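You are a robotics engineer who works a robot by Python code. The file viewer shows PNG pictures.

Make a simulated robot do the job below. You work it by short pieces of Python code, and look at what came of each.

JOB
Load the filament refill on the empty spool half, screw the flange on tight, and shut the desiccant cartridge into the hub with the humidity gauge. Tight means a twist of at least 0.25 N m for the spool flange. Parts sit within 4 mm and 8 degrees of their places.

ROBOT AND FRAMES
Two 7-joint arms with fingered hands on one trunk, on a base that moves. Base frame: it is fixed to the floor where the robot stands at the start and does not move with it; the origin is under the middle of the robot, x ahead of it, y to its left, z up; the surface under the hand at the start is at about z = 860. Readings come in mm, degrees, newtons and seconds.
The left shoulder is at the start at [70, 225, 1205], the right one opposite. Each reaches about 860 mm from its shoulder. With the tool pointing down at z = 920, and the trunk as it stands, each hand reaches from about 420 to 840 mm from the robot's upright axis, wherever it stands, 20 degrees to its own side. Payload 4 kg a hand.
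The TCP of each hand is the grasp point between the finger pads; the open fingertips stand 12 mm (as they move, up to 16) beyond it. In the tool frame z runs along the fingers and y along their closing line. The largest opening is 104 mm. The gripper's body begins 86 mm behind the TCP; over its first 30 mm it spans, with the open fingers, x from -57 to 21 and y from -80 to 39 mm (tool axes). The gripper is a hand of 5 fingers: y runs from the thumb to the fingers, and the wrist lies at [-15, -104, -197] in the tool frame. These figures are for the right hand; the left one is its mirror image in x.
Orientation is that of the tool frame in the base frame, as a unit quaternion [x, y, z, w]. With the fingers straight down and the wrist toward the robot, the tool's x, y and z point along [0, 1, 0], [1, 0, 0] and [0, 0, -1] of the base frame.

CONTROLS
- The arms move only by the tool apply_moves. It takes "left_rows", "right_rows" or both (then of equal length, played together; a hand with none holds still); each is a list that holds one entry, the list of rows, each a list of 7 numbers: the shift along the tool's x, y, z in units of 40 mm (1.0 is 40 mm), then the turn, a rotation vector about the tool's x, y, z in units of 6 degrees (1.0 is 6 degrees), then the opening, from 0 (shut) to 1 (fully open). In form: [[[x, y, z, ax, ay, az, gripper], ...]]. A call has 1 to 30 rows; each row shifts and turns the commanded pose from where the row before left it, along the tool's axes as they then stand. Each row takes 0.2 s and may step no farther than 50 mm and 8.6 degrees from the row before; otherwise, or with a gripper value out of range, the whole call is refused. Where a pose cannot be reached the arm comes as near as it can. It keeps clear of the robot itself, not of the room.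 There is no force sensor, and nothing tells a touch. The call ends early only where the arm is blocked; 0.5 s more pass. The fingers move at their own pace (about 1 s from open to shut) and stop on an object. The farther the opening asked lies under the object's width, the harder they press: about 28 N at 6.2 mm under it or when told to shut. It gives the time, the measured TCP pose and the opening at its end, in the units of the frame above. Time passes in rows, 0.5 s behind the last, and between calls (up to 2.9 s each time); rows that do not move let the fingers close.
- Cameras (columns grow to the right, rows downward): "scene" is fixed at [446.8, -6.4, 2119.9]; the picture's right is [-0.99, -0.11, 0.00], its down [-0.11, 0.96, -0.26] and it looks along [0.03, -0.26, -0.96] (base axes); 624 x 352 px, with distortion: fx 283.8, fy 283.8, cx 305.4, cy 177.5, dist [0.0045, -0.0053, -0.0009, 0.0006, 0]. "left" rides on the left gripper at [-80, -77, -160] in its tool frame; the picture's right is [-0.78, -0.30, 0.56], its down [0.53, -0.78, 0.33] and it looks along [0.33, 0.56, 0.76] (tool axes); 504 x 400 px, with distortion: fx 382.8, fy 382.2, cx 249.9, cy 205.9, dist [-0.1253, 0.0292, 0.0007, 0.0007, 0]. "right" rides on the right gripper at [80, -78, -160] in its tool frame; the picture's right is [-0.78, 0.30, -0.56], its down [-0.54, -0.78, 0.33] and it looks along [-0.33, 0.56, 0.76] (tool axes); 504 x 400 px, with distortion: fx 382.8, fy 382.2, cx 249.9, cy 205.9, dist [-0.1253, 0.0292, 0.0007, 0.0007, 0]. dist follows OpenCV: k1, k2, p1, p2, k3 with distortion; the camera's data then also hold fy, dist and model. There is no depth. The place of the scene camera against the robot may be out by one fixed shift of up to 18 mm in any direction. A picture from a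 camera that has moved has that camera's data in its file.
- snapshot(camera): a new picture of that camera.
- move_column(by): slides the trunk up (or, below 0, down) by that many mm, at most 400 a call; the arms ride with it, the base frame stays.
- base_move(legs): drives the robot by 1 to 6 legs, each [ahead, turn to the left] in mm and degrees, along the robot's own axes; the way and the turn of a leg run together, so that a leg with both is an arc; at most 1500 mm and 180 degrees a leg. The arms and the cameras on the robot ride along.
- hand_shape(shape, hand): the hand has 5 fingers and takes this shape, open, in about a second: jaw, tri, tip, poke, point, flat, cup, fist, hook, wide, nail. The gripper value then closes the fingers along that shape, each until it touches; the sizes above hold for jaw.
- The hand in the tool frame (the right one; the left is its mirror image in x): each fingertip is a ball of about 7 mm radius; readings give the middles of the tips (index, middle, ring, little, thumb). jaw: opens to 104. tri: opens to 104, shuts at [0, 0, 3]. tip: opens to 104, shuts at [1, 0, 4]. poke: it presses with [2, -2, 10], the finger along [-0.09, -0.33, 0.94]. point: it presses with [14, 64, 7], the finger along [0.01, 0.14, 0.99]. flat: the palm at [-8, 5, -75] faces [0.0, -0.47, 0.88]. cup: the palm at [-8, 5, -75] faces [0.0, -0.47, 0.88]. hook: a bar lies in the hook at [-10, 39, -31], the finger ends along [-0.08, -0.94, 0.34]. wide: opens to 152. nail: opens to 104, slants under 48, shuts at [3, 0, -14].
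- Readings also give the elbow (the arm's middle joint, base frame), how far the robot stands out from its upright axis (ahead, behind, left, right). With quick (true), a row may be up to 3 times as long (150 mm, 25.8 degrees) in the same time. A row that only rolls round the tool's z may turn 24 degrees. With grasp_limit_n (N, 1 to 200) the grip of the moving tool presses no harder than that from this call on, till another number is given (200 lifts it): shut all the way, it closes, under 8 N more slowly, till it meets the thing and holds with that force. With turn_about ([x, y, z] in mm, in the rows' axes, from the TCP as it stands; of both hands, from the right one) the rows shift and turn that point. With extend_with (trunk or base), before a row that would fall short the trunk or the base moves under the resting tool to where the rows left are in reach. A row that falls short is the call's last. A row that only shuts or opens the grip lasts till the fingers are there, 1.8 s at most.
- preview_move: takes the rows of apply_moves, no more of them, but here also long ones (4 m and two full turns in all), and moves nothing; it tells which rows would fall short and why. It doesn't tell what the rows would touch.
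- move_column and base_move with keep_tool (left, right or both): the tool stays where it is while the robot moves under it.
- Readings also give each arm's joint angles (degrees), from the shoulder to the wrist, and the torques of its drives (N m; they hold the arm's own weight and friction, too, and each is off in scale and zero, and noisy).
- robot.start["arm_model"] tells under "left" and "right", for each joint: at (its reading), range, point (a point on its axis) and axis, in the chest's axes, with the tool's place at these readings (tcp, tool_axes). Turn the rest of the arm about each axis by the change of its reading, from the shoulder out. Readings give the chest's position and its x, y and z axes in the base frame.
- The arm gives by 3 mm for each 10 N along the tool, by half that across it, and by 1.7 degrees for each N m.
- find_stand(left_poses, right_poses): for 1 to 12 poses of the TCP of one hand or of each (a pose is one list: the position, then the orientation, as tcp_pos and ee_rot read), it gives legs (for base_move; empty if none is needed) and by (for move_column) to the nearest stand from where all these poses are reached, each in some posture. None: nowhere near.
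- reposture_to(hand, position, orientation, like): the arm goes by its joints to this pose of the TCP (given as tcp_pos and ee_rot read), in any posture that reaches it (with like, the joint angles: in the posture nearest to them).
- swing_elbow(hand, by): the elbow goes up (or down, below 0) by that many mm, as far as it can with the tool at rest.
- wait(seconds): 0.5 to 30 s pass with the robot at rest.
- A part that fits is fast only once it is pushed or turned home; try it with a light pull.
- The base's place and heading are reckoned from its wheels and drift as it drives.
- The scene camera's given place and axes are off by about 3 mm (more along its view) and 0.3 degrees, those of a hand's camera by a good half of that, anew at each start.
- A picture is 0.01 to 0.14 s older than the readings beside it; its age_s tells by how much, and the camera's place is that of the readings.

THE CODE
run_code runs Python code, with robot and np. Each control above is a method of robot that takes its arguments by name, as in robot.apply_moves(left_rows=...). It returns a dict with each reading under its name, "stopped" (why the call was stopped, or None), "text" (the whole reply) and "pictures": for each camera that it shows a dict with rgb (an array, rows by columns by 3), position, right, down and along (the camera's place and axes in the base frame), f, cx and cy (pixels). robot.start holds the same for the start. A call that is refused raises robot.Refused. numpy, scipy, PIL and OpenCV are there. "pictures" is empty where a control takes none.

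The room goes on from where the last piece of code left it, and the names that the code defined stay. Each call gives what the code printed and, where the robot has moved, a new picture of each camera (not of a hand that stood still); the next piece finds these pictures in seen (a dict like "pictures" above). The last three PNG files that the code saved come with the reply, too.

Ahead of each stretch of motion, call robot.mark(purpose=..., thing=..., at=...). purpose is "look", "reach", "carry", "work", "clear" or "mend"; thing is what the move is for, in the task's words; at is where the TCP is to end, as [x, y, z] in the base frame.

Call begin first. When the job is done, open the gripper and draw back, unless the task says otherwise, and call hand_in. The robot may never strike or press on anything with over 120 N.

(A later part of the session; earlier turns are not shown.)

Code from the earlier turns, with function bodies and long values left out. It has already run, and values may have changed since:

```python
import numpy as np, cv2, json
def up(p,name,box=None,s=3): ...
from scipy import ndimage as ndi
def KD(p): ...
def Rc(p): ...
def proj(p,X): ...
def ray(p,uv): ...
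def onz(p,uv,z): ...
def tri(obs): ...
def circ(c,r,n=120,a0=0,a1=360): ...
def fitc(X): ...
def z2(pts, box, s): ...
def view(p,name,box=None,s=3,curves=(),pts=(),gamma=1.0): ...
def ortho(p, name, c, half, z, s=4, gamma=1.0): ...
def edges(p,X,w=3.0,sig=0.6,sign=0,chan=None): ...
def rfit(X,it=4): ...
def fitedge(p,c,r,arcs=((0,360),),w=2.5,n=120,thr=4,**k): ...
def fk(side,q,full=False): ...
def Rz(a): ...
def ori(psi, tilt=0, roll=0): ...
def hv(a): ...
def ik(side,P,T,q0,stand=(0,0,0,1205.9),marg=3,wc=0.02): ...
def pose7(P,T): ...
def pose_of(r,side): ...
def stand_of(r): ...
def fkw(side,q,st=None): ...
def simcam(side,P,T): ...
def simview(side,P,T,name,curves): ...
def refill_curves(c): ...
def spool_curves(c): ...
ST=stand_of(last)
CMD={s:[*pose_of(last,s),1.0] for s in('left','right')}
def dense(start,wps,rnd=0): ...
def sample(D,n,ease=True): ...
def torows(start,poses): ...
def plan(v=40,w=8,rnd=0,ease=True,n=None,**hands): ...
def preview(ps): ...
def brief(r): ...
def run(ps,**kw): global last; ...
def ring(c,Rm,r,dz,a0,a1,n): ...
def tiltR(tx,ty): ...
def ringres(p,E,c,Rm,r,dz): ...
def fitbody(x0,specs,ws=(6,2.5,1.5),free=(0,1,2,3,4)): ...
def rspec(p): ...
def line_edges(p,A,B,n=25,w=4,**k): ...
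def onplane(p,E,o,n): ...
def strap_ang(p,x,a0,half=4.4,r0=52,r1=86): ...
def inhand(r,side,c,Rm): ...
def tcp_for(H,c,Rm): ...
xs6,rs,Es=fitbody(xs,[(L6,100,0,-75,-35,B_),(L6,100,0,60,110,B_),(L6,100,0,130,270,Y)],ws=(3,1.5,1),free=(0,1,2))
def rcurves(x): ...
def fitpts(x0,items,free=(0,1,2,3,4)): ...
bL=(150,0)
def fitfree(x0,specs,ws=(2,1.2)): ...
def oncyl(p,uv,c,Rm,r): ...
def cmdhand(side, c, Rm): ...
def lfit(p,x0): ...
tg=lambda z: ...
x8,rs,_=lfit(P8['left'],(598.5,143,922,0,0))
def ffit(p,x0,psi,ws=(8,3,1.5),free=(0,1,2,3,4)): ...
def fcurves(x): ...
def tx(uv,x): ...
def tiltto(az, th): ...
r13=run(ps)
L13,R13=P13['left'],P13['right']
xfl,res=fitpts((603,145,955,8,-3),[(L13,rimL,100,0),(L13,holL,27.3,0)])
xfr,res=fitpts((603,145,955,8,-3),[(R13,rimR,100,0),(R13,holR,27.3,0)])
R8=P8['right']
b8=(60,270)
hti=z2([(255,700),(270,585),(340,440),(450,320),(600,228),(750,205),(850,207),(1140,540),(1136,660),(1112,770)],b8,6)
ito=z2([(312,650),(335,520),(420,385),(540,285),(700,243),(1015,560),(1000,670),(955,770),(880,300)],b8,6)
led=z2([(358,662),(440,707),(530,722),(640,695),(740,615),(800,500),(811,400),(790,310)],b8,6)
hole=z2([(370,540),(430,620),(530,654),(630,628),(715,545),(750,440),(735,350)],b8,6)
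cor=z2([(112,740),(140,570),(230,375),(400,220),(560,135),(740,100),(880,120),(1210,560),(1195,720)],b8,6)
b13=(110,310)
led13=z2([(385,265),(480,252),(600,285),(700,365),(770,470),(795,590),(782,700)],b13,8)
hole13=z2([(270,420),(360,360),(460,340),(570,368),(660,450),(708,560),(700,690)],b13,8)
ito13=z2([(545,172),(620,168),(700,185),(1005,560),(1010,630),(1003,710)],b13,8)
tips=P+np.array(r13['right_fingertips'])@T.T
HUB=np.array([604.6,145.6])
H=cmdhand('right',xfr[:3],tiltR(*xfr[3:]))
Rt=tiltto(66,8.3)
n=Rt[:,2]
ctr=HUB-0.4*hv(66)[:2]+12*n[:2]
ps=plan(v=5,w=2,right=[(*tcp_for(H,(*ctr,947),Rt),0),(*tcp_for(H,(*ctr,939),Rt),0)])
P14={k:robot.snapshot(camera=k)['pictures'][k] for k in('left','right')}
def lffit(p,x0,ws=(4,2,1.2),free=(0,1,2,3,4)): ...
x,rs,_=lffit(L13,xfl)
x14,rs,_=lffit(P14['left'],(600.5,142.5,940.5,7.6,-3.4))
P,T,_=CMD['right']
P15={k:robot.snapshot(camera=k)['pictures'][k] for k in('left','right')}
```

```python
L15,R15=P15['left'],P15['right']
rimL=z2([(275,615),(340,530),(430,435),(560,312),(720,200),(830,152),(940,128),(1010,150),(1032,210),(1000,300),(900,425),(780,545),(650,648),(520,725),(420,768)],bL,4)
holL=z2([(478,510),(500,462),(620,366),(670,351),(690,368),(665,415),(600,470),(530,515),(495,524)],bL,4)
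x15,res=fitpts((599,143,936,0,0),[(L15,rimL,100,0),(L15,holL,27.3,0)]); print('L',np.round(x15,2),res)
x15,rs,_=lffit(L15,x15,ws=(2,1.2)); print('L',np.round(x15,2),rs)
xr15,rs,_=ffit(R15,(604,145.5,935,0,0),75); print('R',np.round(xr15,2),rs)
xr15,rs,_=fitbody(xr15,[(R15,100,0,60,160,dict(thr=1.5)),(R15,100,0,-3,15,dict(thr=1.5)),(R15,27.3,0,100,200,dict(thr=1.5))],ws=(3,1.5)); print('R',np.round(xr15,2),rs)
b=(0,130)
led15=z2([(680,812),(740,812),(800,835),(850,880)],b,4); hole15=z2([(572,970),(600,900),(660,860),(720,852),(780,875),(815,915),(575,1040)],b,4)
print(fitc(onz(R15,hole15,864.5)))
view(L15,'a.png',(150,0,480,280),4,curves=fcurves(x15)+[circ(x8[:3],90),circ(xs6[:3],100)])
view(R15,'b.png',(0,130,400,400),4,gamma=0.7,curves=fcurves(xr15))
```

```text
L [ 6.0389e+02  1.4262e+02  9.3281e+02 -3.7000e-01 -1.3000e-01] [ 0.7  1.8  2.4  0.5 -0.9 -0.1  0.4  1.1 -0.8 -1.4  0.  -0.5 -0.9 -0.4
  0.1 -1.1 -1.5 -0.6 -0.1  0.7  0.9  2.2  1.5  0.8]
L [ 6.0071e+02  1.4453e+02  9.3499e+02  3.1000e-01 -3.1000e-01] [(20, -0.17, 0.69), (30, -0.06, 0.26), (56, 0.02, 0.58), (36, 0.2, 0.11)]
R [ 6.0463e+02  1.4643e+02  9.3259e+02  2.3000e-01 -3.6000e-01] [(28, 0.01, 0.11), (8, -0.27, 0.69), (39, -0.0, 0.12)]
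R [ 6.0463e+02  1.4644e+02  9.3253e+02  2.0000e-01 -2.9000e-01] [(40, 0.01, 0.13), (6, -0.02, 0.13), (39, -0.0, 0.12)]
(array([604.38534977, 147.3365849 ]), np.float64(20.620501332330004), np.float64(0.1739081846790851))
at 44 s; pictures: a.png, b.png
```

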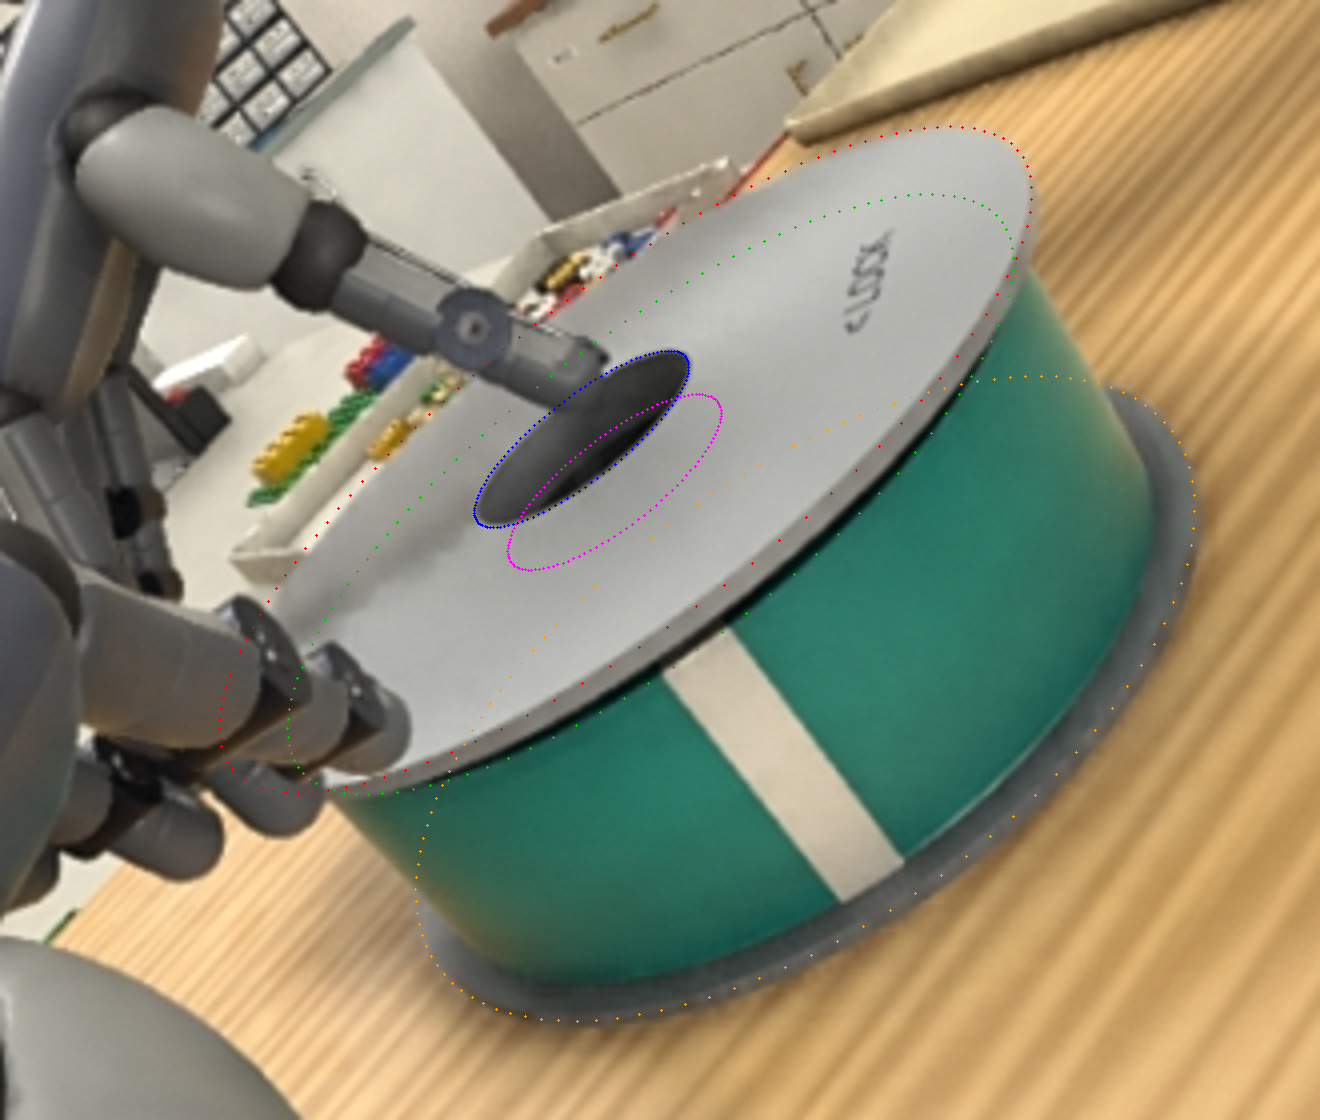

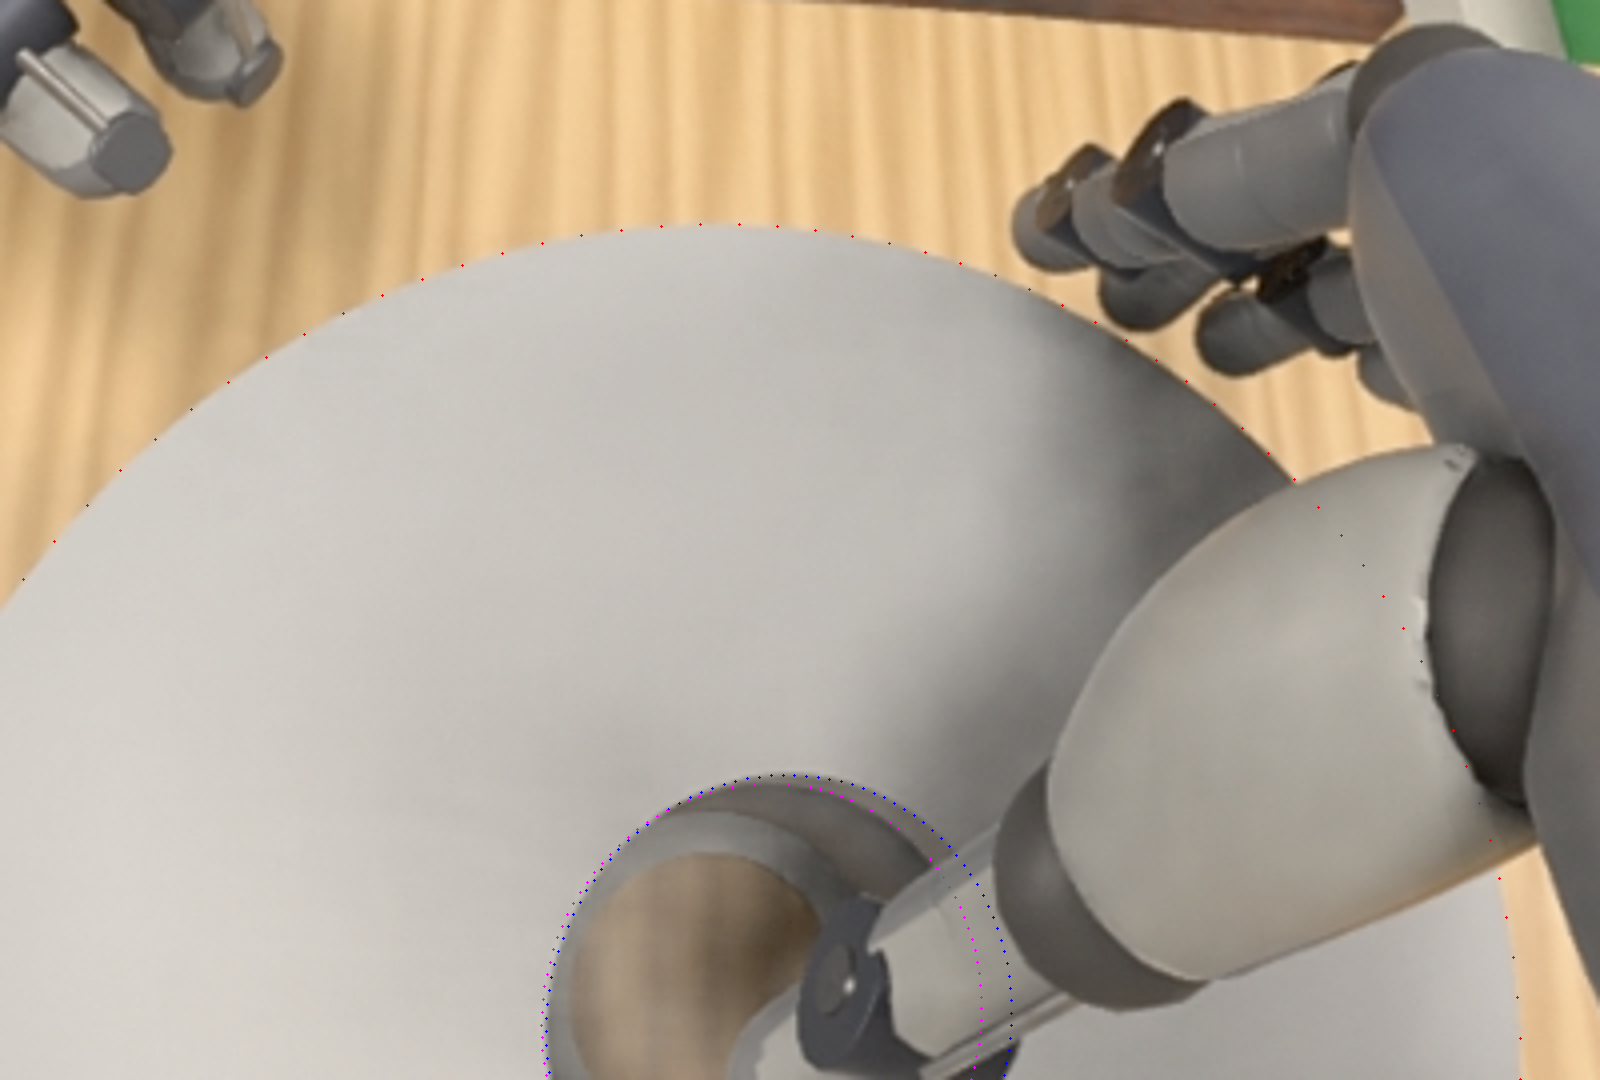

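```python
AX=np.array([604.8,146.4,0])
def gp(psi,z,g,r=61):
    P=AX+r*hv(psi)-2*hv(psi+90); P[2]=z; return (P,ori(psi,-3,7),g)
robot.mark(purpose="work",thing="spool flange",at=list(map(float,gp(30,934,0)[0])))
ps=plan(v=20,w=6,right=[gp(90,935.3,0.9)]); ps['right'].append(gp(90,935.3,0.0))
r16=run(ps,grasp_limit_n=8)
def look2():
    return {k:robot.snapshot(camera=k)['pictures'][k] for k in('left','right')}
P16=look2()
x,rs,_=lffit(P16['left'],x15,ws=(4,2,1.2)); print('L',np.round(x,2),rs)
view(P16['left'],'a.png',(150,0,480,280),4)
```

```text
t 47.0 stopped None
left [460.8 251.8 930. ] err [-1.2  1.8 -0. ] rot err [ 0.08 -0.03  0.09] w 103.5 
  q [35.8, 55.2, -63.3, 133.3, 19.2, -36.9, 40.5] tq [9.96, 4.43, 5.9, 2.67, -0.04, 0.86, -0.01] 
  tips [[-6.0, 58.1, 3.8], [10.1, 58.7, 3.3], [28.0, 59.5, -0.2], [42.7, 57.1, -18.5], [0.7, -58.2, 2.8]]
right [605.2 208.  933.9] err [-1.6  0.6 -1.4] rot err [-0.23 -0.01  0.18] w 68.9 
  q [71.8, 35.3, -77.8, 90.7, 91.6, -54.3, -14.9] tq [15.62, 1.03, 7.79, 1.97, 0.28, 0.64, 0.04] 
  tips [[5.8, 43.5, 4.5], [-10.7, 43.3, 3.4], [-27.4, 39.2, 0.2], [-43.2, 37.9, -12.1], [0.5, -39.0, 3.2]]
L [ 5.9485e+02  1.4668e+02  9.3688e+02 -1.3000e-01  4.6000e-01] [(20, -0.93, 1.07), (30, 0.05, 0.6), (56, 0.08, 0.29), (36, 0.24, 0.28)]
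at 47 s; pictures: scene, right, a.png
```

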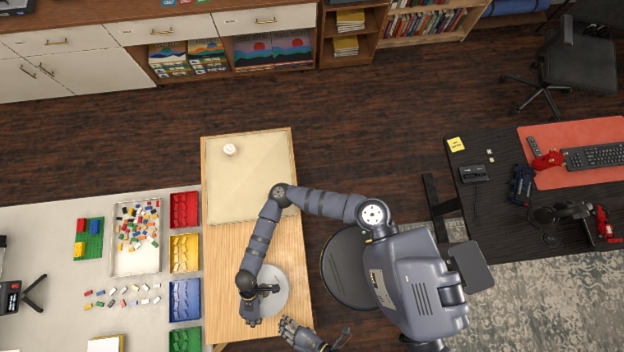

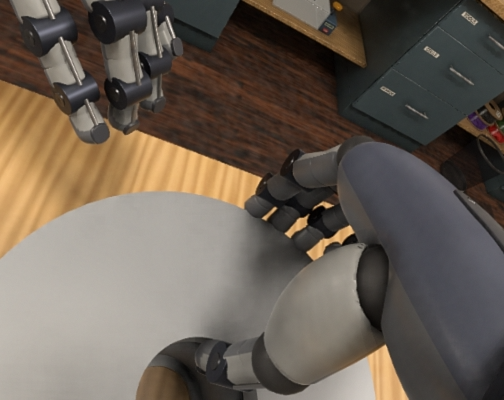

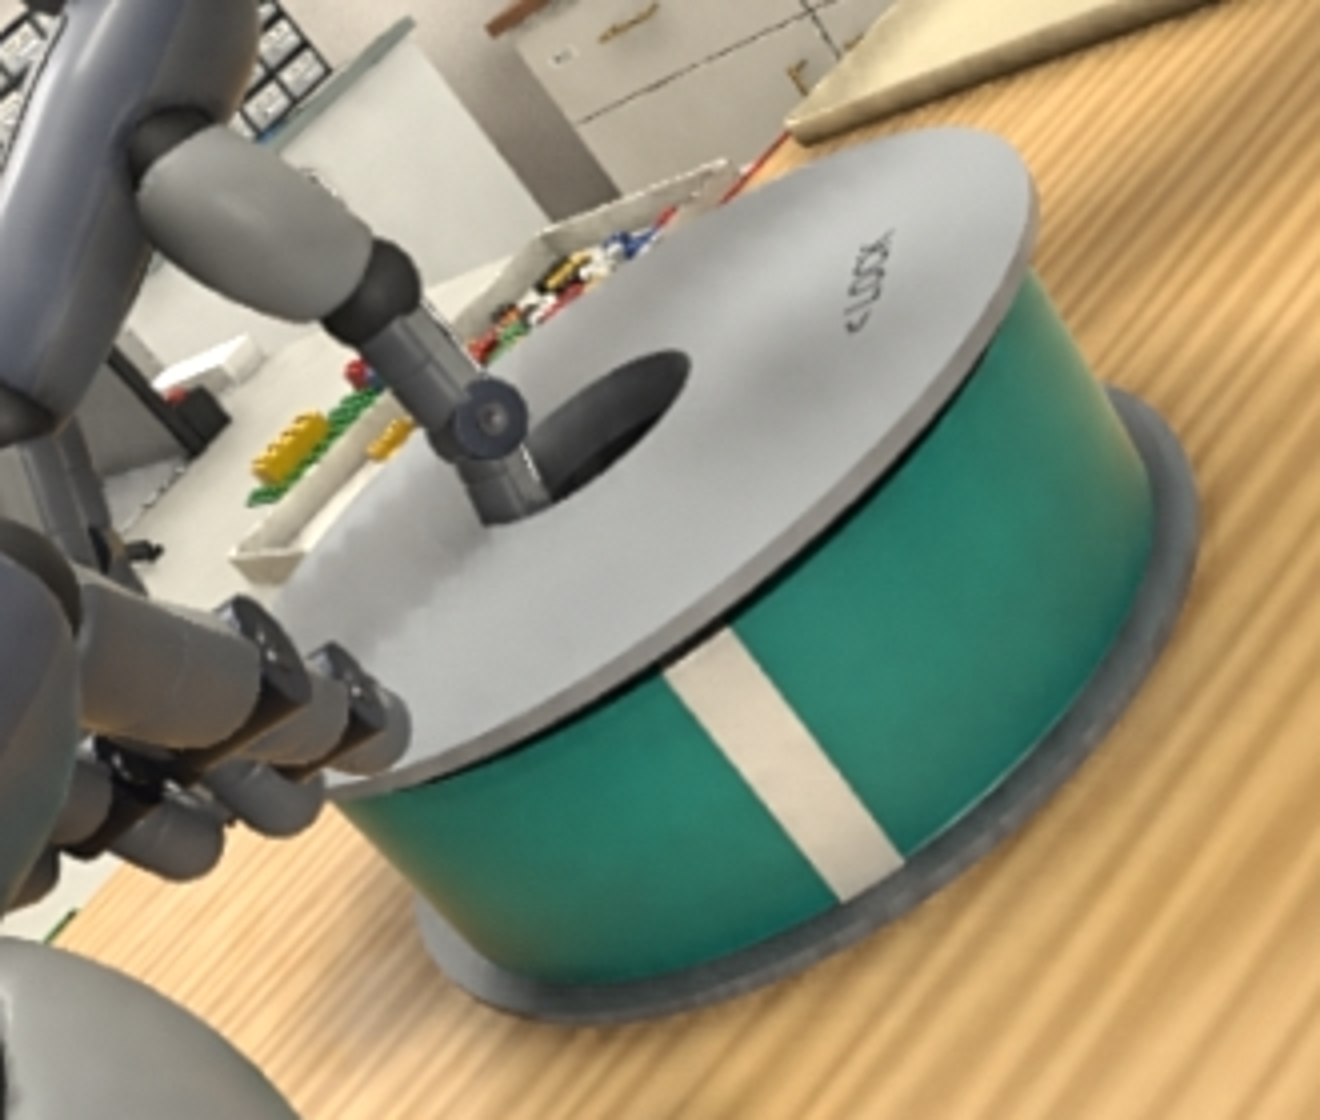

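```python
def state(p,z0=933.,show=True):
    # lower flange centre
    xs_,rs,_=fitbody((603,143.5,865,0,0),[(p,100,-3.2,140,235,dict(thr=3,chan=(1,0,-.5)))],ws=(4,2,1.2),free=(0,1))
    xu,ru,_=fitbody((xs_[0],xs_[1],z0,0,0),[(p,100,-3.2,145,225,dict(thr=3,chan=(1,0,0))),(p,100,0,-100,-60,dict(thr=2,chan=(1,0,-1)))],ws=(3,1.5,1.2),free=(2,3,4))
    # unroll the refill's side, find straps
    a=np.arange(105,228,0.1); prof=0
    for z in (875,885,895,905):
        uv=proj(p,np.c_[xs_[0]+90.3*np.cos(np.radians(a)),xs_[1]+90.3*np.sin(np.radians(a)),np.full(len(a),z)])
        prof=prof+ndi.map_coordinates(p['rgb'][...,0].astype(float),[uv[:,1],uv[:,0]],order=1)/4
    lab,n=ndi.label(prof>0.5*(np.median(prof)+prof.max())); st=[(round(a[lab==i].mean(),1),round(np.ptp(a[lab==i]),1)) for i in range(1,n+1)]
    if show: print('spool',np.round(xs_[:2],2),'flange z,tilt',np.round(xu[2:],2),ru,'straps',st)
    return xs_,xu,st
state(P15['left']); state(P16['left'])
def turn(a0,a1,z0,z1,g=0,w=7.5):
    n=max(2,int(abs(a1-a0)/3)+1)
    return plan(v=45,w=w,right=[gp(a,z,g) for a,z in zip(np.linspace(a0,a1,n)[1:],np.linspace(z0,z1,n)[1:])])
r17=run(turn(90,30,935.3,934.0))
P17=look2(); state(P17['left'],932.5)
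view(P17['left'],'a.png',(150,0,480,280),4)
```

```text
spool [602.99 143.47] flange z,tilt [ 9.3377e+02  1.0000e-01 -3.5000e-01] [(32, -0.06, 0.43), (16, -0.05, 0.2)] straps [(np.float64(160.0), np.float64(8.3))]
spool [603.  143.6] flange z,tilt [ 9.3382e+02  1.2000e-01 -3.9000e-01] [(32, -0.06, 0.33), (16, -0.06, 0.23)] straps [(np.float64(160.0), np.float64(8.3))]
t 49.4 stopped None
left [461.1 251.7 929.9] err [-0.9  1.7 -0.1] rot err [ 0.08 -0.03  0.09] w 103.5 
  q [35.4, 55.2, -63.4, 133.1, 18.8, -36.6, 40.5] tq [10.15, 4.59, 5.93, 2.67, 0.02, 0.9, -0.02] 
  tips [[-6.0, 58.1, 3.8], [10.1, 58.7, 3.3], [28.0, 59.5, -0.2], [42.7, 57.1, -18.5], [0.7, -58.2, 2.8]]
right [657.3 175.8 932.4] err [-1.3  0.6 -1.6] rot err [-0.1   0.07  0.22] w 66.0 
  q [68.9, 38.5, -78.1, 105.4, 41.0, -68.0, 67.0] tq [14.06, 1.26, 7.06, 2.53, -0.27, 0.23, 0.04] 
  tips [[5.8, 43.5, 4.5], [-10.8, 42.0, 3.8], [-27.9, 38.5, 0.1], [-42.7, 39.2, -11.7], [0.5, -37.5, 2.8]]
spool [603.05 143.42] flange z,tilt [ 9.3319e+02  1.5000e-01 -3.8000e-01] [(32, -0.06, 0.24), (16, -0.06, 0.19)] straps [(np.float64(160.0), np.float64(8.3))]
at 49 s; pictures: scene, right, a.png
```

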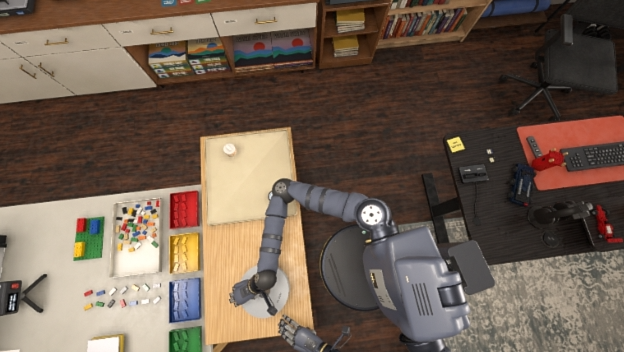

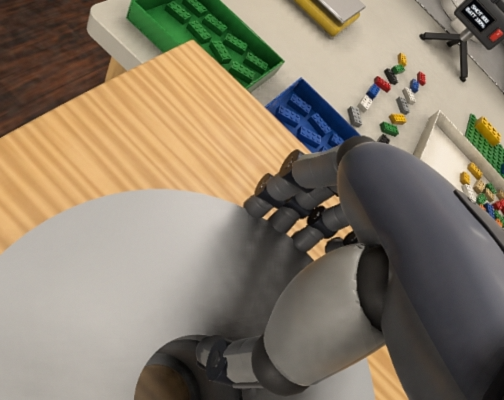

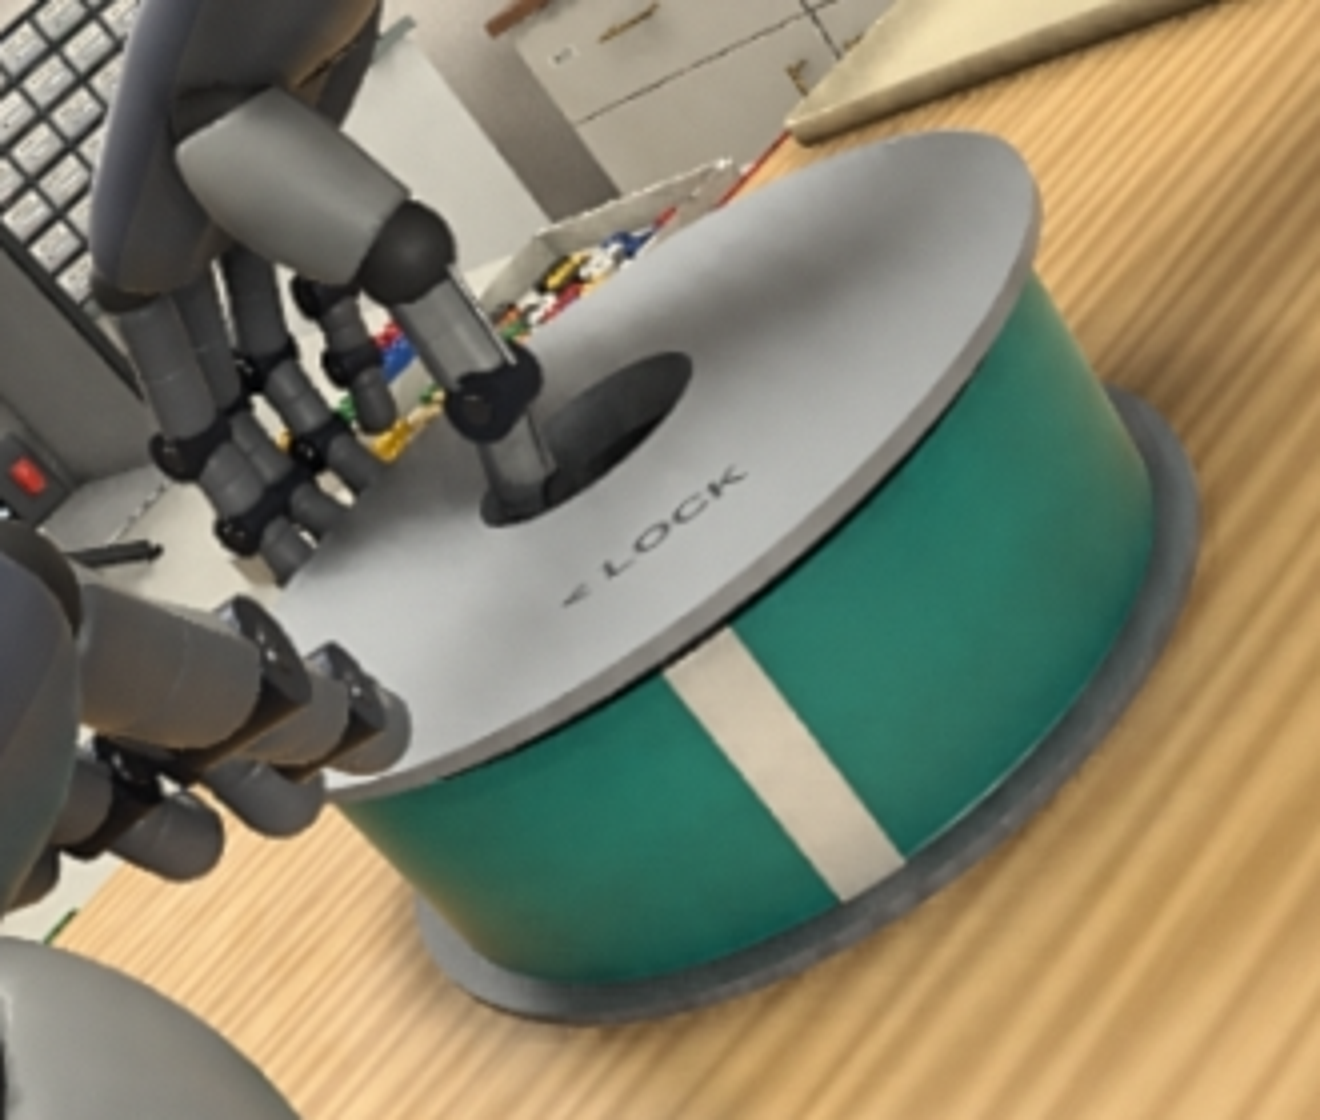

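```python
for a in (-60,-75,-90):
    preview(turn(30,a,934,934+(a-30)/90))
```

```text
15 rows: every row is in reach
right fingertips at the last pose, as now bent (base frame): [[659.0, 58.0, 931.0], [644.0, 51.0, 929.0], [627.0, 45.0, 930.0], [613.0, 37.0, 940.0], [614.0, 126.0, 926.0]]
17 rows: every row is in reach
right fingertips at the last pose, as now bent (base frame): [[634.0, 47.0, 931.0], [617.0, 44.0, 928.0], [600.0, 42.0, 930.0], [584.0, 38.0, 940.0], [608.0, 124.0, 926.0]]
19 rows: right hand would fall short: row 17, 18 (row 17: joint 3, 7 at its end (1 is at the shoulder); short by 3.0 mm and 2.0 degrees; another posture of the arm reaches the last pose; with extend_with the robot looks for a place from which the rows are in reach)
right fingertips at the last pose, as now bent (base frame): [[607.0, 42.0, 930.0], [591.0, 43.0, 928.0], [573.0, 46.0, 930.0], [557.0, 47.0, 940.0], [602.0, 123.0, 926.0]]
at 49 s; pictures: scene
```

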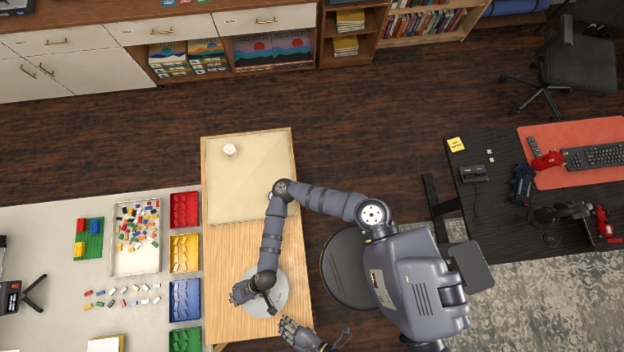

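```python
r18=run(turn(30,-70,934,933.0,w=8))
P18=look2(); state(P18['left'],932.2)
view(P18['left'],'a.png',(150,0,480,280),4)
```

```text
t 52.8 stopped None
left [460.9 251.5 929.9] err [-1.1  1.5 -0.1] rot err [ 0.12 -0.04 -0.07] w 103.5 
  q [34.9, 55.0, -63.4, 132.7, 18.2, -36.2, 40.6] tq [10.48, 4.7, 6.12, 2.84, 0.11, 0.86, -0.02] 
  tips [[-6.0, 58.1, 3.8], [10.1, 58.7, 3.3], [28.0, 59.5, -0.2], [42.7, 57.1, -18.5], [0.7, -58.2, 2.8]]
right [623.8  89.6 930.1] err [ 0.   1.2 -2.9] rot err [-0.32  0.02 -0.24] w 67.3 
  q [87.7, 20.8, -102.6, 94.6, 72.8, -115.4, 169.7] tq [15.28, -0.39, 6.78, 0.97, -0.16, -0.43, -0.13] 
  tips [[5.8, 43.5, 4.5], [-10.8, 42.0, 3.8], [-28.3, 37.8, -0.1], [-42.7, 39.2, -11.7], [1.7, -39.1, 2.6]]
spool [602.48 143.82] flange z,tilt [ 9.3213e+02  2.1000e-01 -4.1000e-01] [(32, -0.1, 0.39), (6, -0.24, 0.42)] straps [(np.float64(159.8), np.float64(8.3))]
at 53 s; pictures: scene, right, a.png
```

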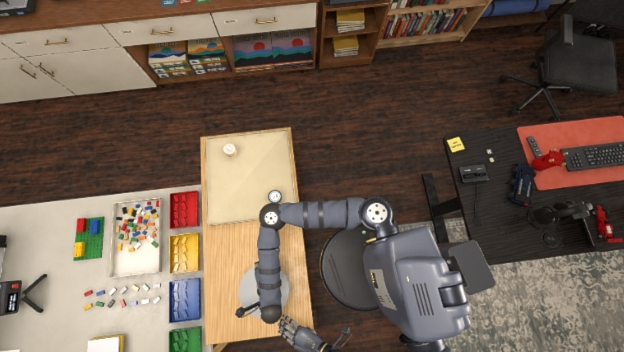

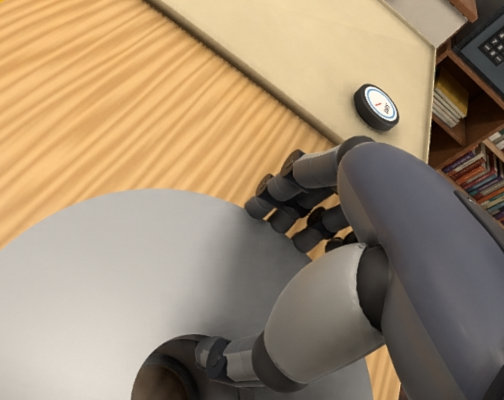

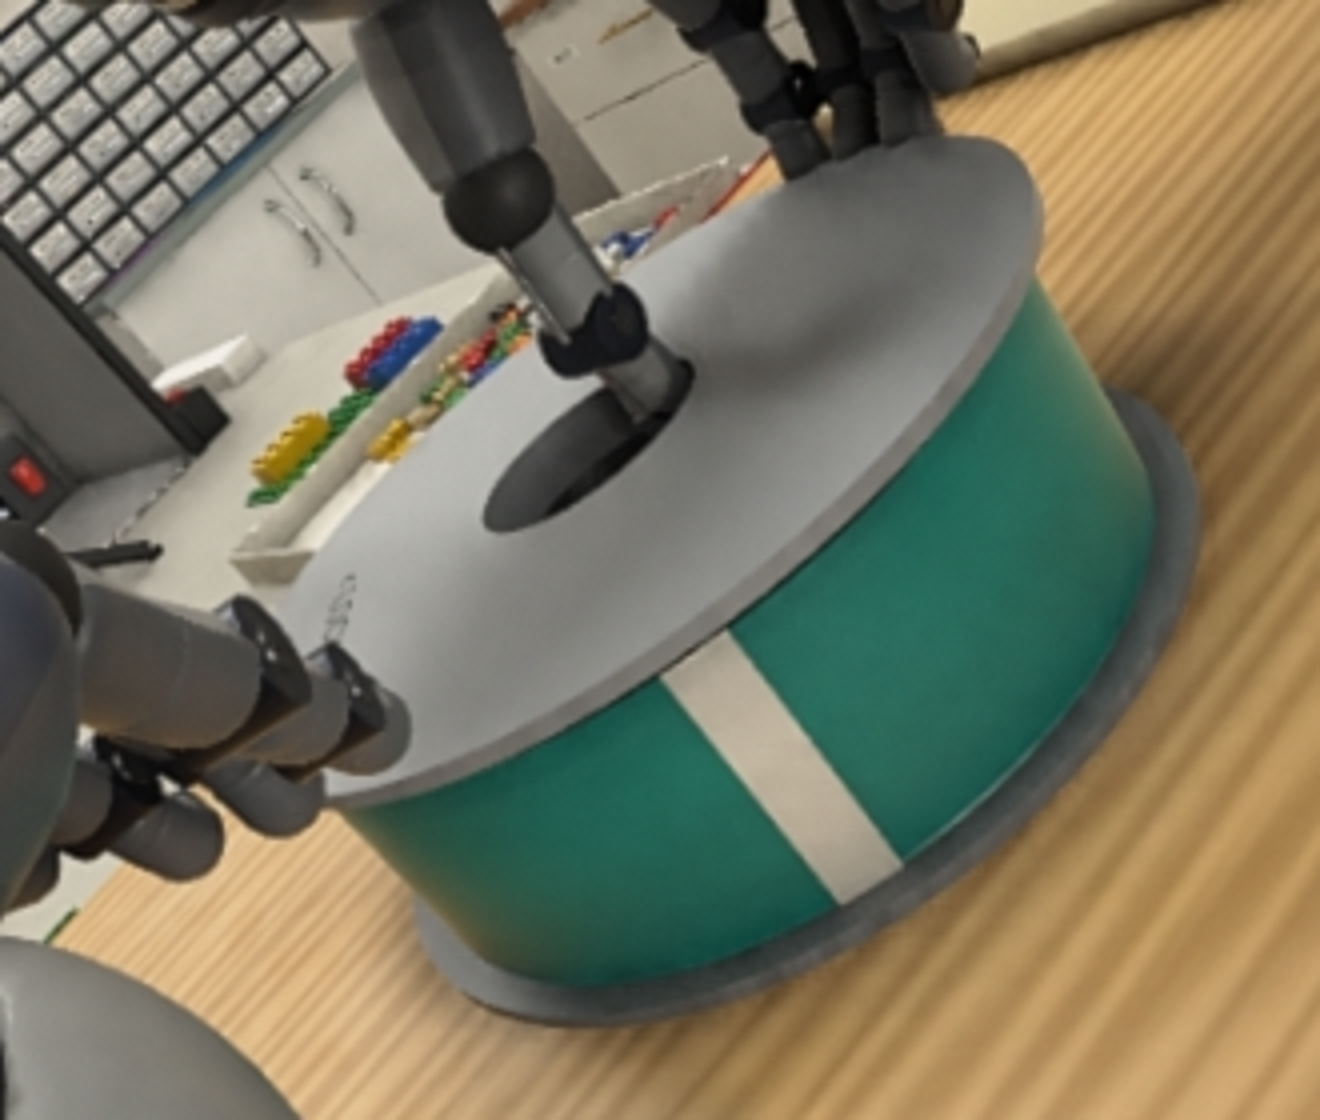

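```python
robot.mark(purpose="reach",thing="spool half",at=[405,95,885])
r=robot.hand_shape(shape="flat",hand="left"); last=r; brief(r); print(r['left_shape'])
```

```text
t 53.7 stopped None
left [461.  251.5 930.1] err [-1.   1.5  0.1] rot err [ 0.08 -0.03  0.09] w 0.0 
  q [34.9, 55.0, -63.4, 132.7, 18.3, -36.2, 40.6] tq [10.3, 4.5, 5.78, 3.0, 0.04, 1.1, 0.06] 
  tips [[-11.0, 93.3, -19.7], [10.7, 104.0, -16.8], [32.2, 94.6, -19.9], [53.0, 70.9, -29.8], [-49.4, 51.1, -44.8]]
right [624.1  89.6 929.9] err [ 0.3  1.2 -3.1] rot err [-0.32  0.02 -0.24] w 65.3 
  q [87.6, 20.8, -102.6, 94.5, 72.7, -115.4, 169.6] tq [15.37, -0.87, 6.64, 0.9, -0.02, -0.57, -0.15] 
  tips [[5.8, 43.5, 4.5], [-10.8, 42.0, 3.8], [-28.3, 37.8, -0.1], [-42.7, 39.2, -11.7], [-0.2, -39.4, 2.6]]
flat
at 54 s; pictures: scene, left
```

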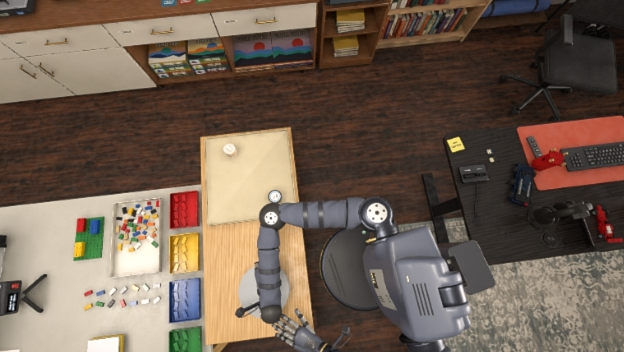

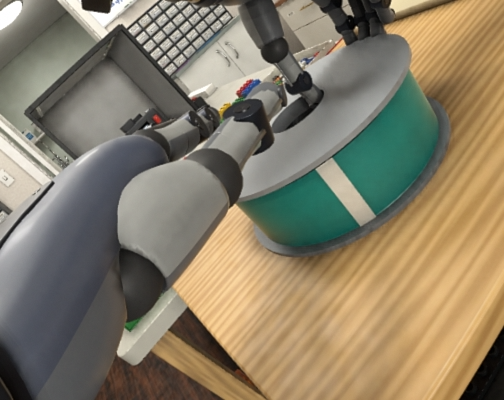

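```python
MT=np.array([10.7,104,-16.8]); AXL=np.array([603.5,144,0]); AZ=196
def lp(r,z,az=AZ,tilt=6,hd=None):
    T=ori(az-180 if hd is None else hd,tilt); tip=AXL+r*hv(az); tip[2]=z; return (tip-T@MT,T,1.0)
P,T,_=CMD['left']; print('tip now',P+T@MT)
lw=[lp(128,975,az=150,tilt=-16,hd=-14),lp(135,925,az=185,tilt=0,hd=8),lp(112,893),lp(101.5,881)]
print(ik('left',lw[-1][0],lw[-1][1],last['left_joint angles'],ST), lw[-1][0])
simview('left',lw[-1][0],lw[-1][1],'a.png',[circ((603,143.5,865),100),circ((603,143.5,930),100),circ((603,143.5,865),90)])
pl=plan(v=28,w=6,rnd=15,left=lw)['left']
def back(a0,a1,z0,z1,w=8.5):
    n=int(abs(a1-a0)/3)+1; aa=np.linspace(a0,a1,n)[1:]
    return plan(v=45,w=w,right=[gp(a,z,0.92) for a,z in zip(aa,np.linspace(z0,z1,n)[1:])])['right']
CMD['right'][2]=0.92
pr=[gp(-70,933,0.92)]+back(-70,150,933,933.3)
print(len(pl),len(pr))
pl=pl+[pl[-1]]*(len(pr)-len(pl))
ps={'left':pl,'right':pr}
preview({k:v[:30] for k,v in ps.items()})
```

```text
tip now [543.8355724  228.47660429 993.65856209]
(array([  70.99367817,    2.68180222, -102.67268243,  122.13155945,
         38.01505699, -100.98046531,  110.68111092]), np.float64(0.014807526637401603)) [407.76964328  76.74401939 875.16299234]
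12 29
29 rows: left hand would fall short: row 4, 5, 6, 7, 8 (row 4: joint 4 at its end (1 is at the shoulder); short by 23.0 mm and 5.0 degrees; another posture of the arm reaches the last pose; with extend_with the robot looks for a place from which the rows are in reach)
left fingertips at the last pose, as now bent (base frame): [[501.0, 93.0, 886.0], [505.0, 117.0, 880.0], [490.0, 134.0, 886.0], [463.0, 149.0, 899.0], [474.0, 46.0, 915.0]]
right fingertips at the last pose, as now bent (base frame): [[511.0, 195.0, 930.0], [520.0, 209.0, 928.0], [532.0, 222.0, 929.0], [540.0, 237.0, 940.0], [585.0, 159.0, 926.0]]
at 54 s; pictures: scene, a.png
```

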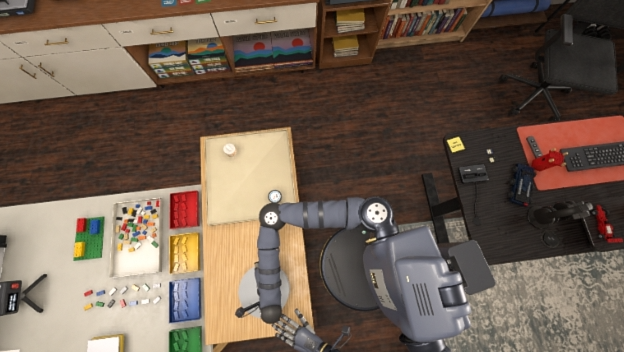

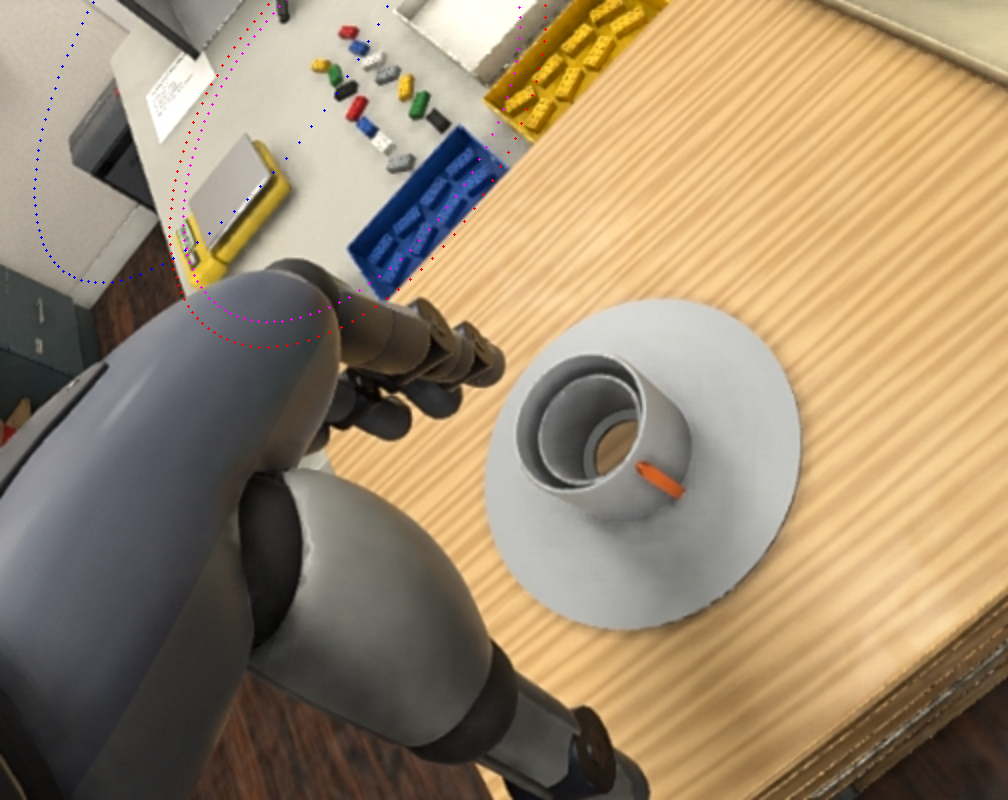

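```python
WR=np.array([15,-104,-197.])
lw=[lp(122,955,az=142,tilt=-8,hd=-20),lp(124,915,az=165,tilt=8,hd=-6),lp(114,895,az=190,tilt=8,hd=11),lp(101.5,881)]
SH=np.array([60,253,1206.])
pl=plan(v=28,w=6,rnd=12,left=lw)['left']
for p,t,g in pl:
    tp=p+np.array(last['left_fingertips'])@t.T
    print(np.round(np.linalg.norm(p+t@WR-SH)),np.round(np.linalg.norm(tp[:,:2]-AXL[:2],axis=1)),np.round(tp[:,2]))
pl=pl+[pl[-1]]*(len(pr)-len(pl))
ps={'left':pl,'right':pr}
preview(ps)
```

```text
287.0 [105. 104. 125. 158. 149.] [988. 990. 989. 987. 992.]
278.0 [109. 107. 127. 160. 154.] [981. 982. 982. 982. 989.]
268.0 [115. 112. 130. 163. 161.] [972. 972. 973. 975. 984.]
261.0 [123. 117. 135. 167. 169.] [963. 962. 963. 968. 979.]
256.0 [127. 121. 138. 169. 173.] [953. 952. 954. 961. 973.]
253.0 [126. 119. 135. 166. 171.] [944. 942. 944. 953. 968.]
253.0 [127. 119. 134. 164. 172.] [935. 932. 935. 945. 962.]
258.0 [130. 121. 135. 164. 173.] [926. 922. 926. 938. 955.]
267.0 [131. 122. 135. 163. 174.] [918. 913. 918. 931. 949.]
279.0 [126. 116. 129. 157. 171.] [912. 907. 912. 925. 942.]
296.0 [124. 114. 126. 153. 170.] [906. 901. 906. 919. 936.]
316.0 [124. 113. 124. 150. 171.] [899. 895. 899. 912. 930.]
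335.0 [118. 106. 117. 144. 166.] [890. 886. 890. 903. 920.]
345.0 [114. 102. 113. 140. 163.] [885. 881. 885. 897. 914.]
29 rows: every row is in reach
left fingertips at the last pose, as now bent (base frame): [[501.0, 93.0, 886.0], [505.0, 117.0, 880.0], [490.0, 135.0, 885.0], [463.0, 149.0, 899.0], [474.0, 46.0, 915.0]]
right fingertips at the last pose, as now bent (base frame): [[511.0, 195.0, 930.0], [520.0, 209.0, 928.0], [532.0, 222.0, 929.0], [540.0, 237.0, 940.0], [585.0, 159.0, 926.0]]
at 54 s; pictures: scene
```

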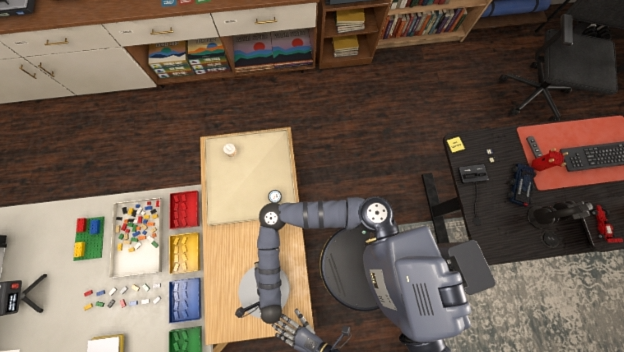

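```python
robot.mark(purpose="work",thing="spool flange",at=list(map(float,pr[-1][0])))
r19=run(ps)
P19=look2()
P,T=pose_of(r19,'left'); ltips=P+np.array(r19['left_fingertips'])@T.T; print(np.round(ltips,1))
cs=[circ((603,143.5,865),100),circ((603,143.5,932),100),circ((603,143.5,865),90)]
view(P19['left'],'a.png',(60,0,380,220),4,curves=cs,pts=ltips)
view(P19['right'],'b.png',(0,40,400,400),3,curves=[circ((604.7,146.3,864.5),100),circ((604.7,146.3,931),100)],pts=ltips)
```

```text
t 59.9 stopped None
left [407.1  77.  875.5] err [-0.7  0.3  0.3] rot err [ 0.04 -0.1   0.12] w 0.0 
  q [49.0, 4.9, -87.5, 122.2, 20.1, -112.4, 89.4] tq [11.55, -3.5, 5.77, 1.81, -0.23, 0.06, 0.17] 
  tips [[-12.1, 92.7, -20.8], [9.8, 106.4, -19.6], [32.7, 98.5, -24.0], [54.9, 75.2, -36.3], [-40.2, 55.7, -46.8]]
right [550.8 178.7 931.4] err [-2.2  0.1 -1.9] rot err [ 0.13 -0.05 -0.17] w 94.5 
  q [83.7, 24.0, -95.8, 74.4, 127.9, -78.1, -80.1] tq [16.61, -0.41, 7.4, 0.74, 0.97, -0.06, -0.03] 
  tips [[6.4, 55.0, 4.5], [-10.7, 55.1, 3.7], [-27.9, 56.9, 0.6], [-43.1, 54.0, -18.2], [0.0, -55.8, 3.4]]
[[501.1  91.6 886.7]
 [508.  116.4 884.1]
 [494.5 136.3 889.3]
 [467.3 151.5 903.9]
 [476.1  55.1 916.3]]
at 60 s; pictures: scene, right, left, a.png, b.png
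```

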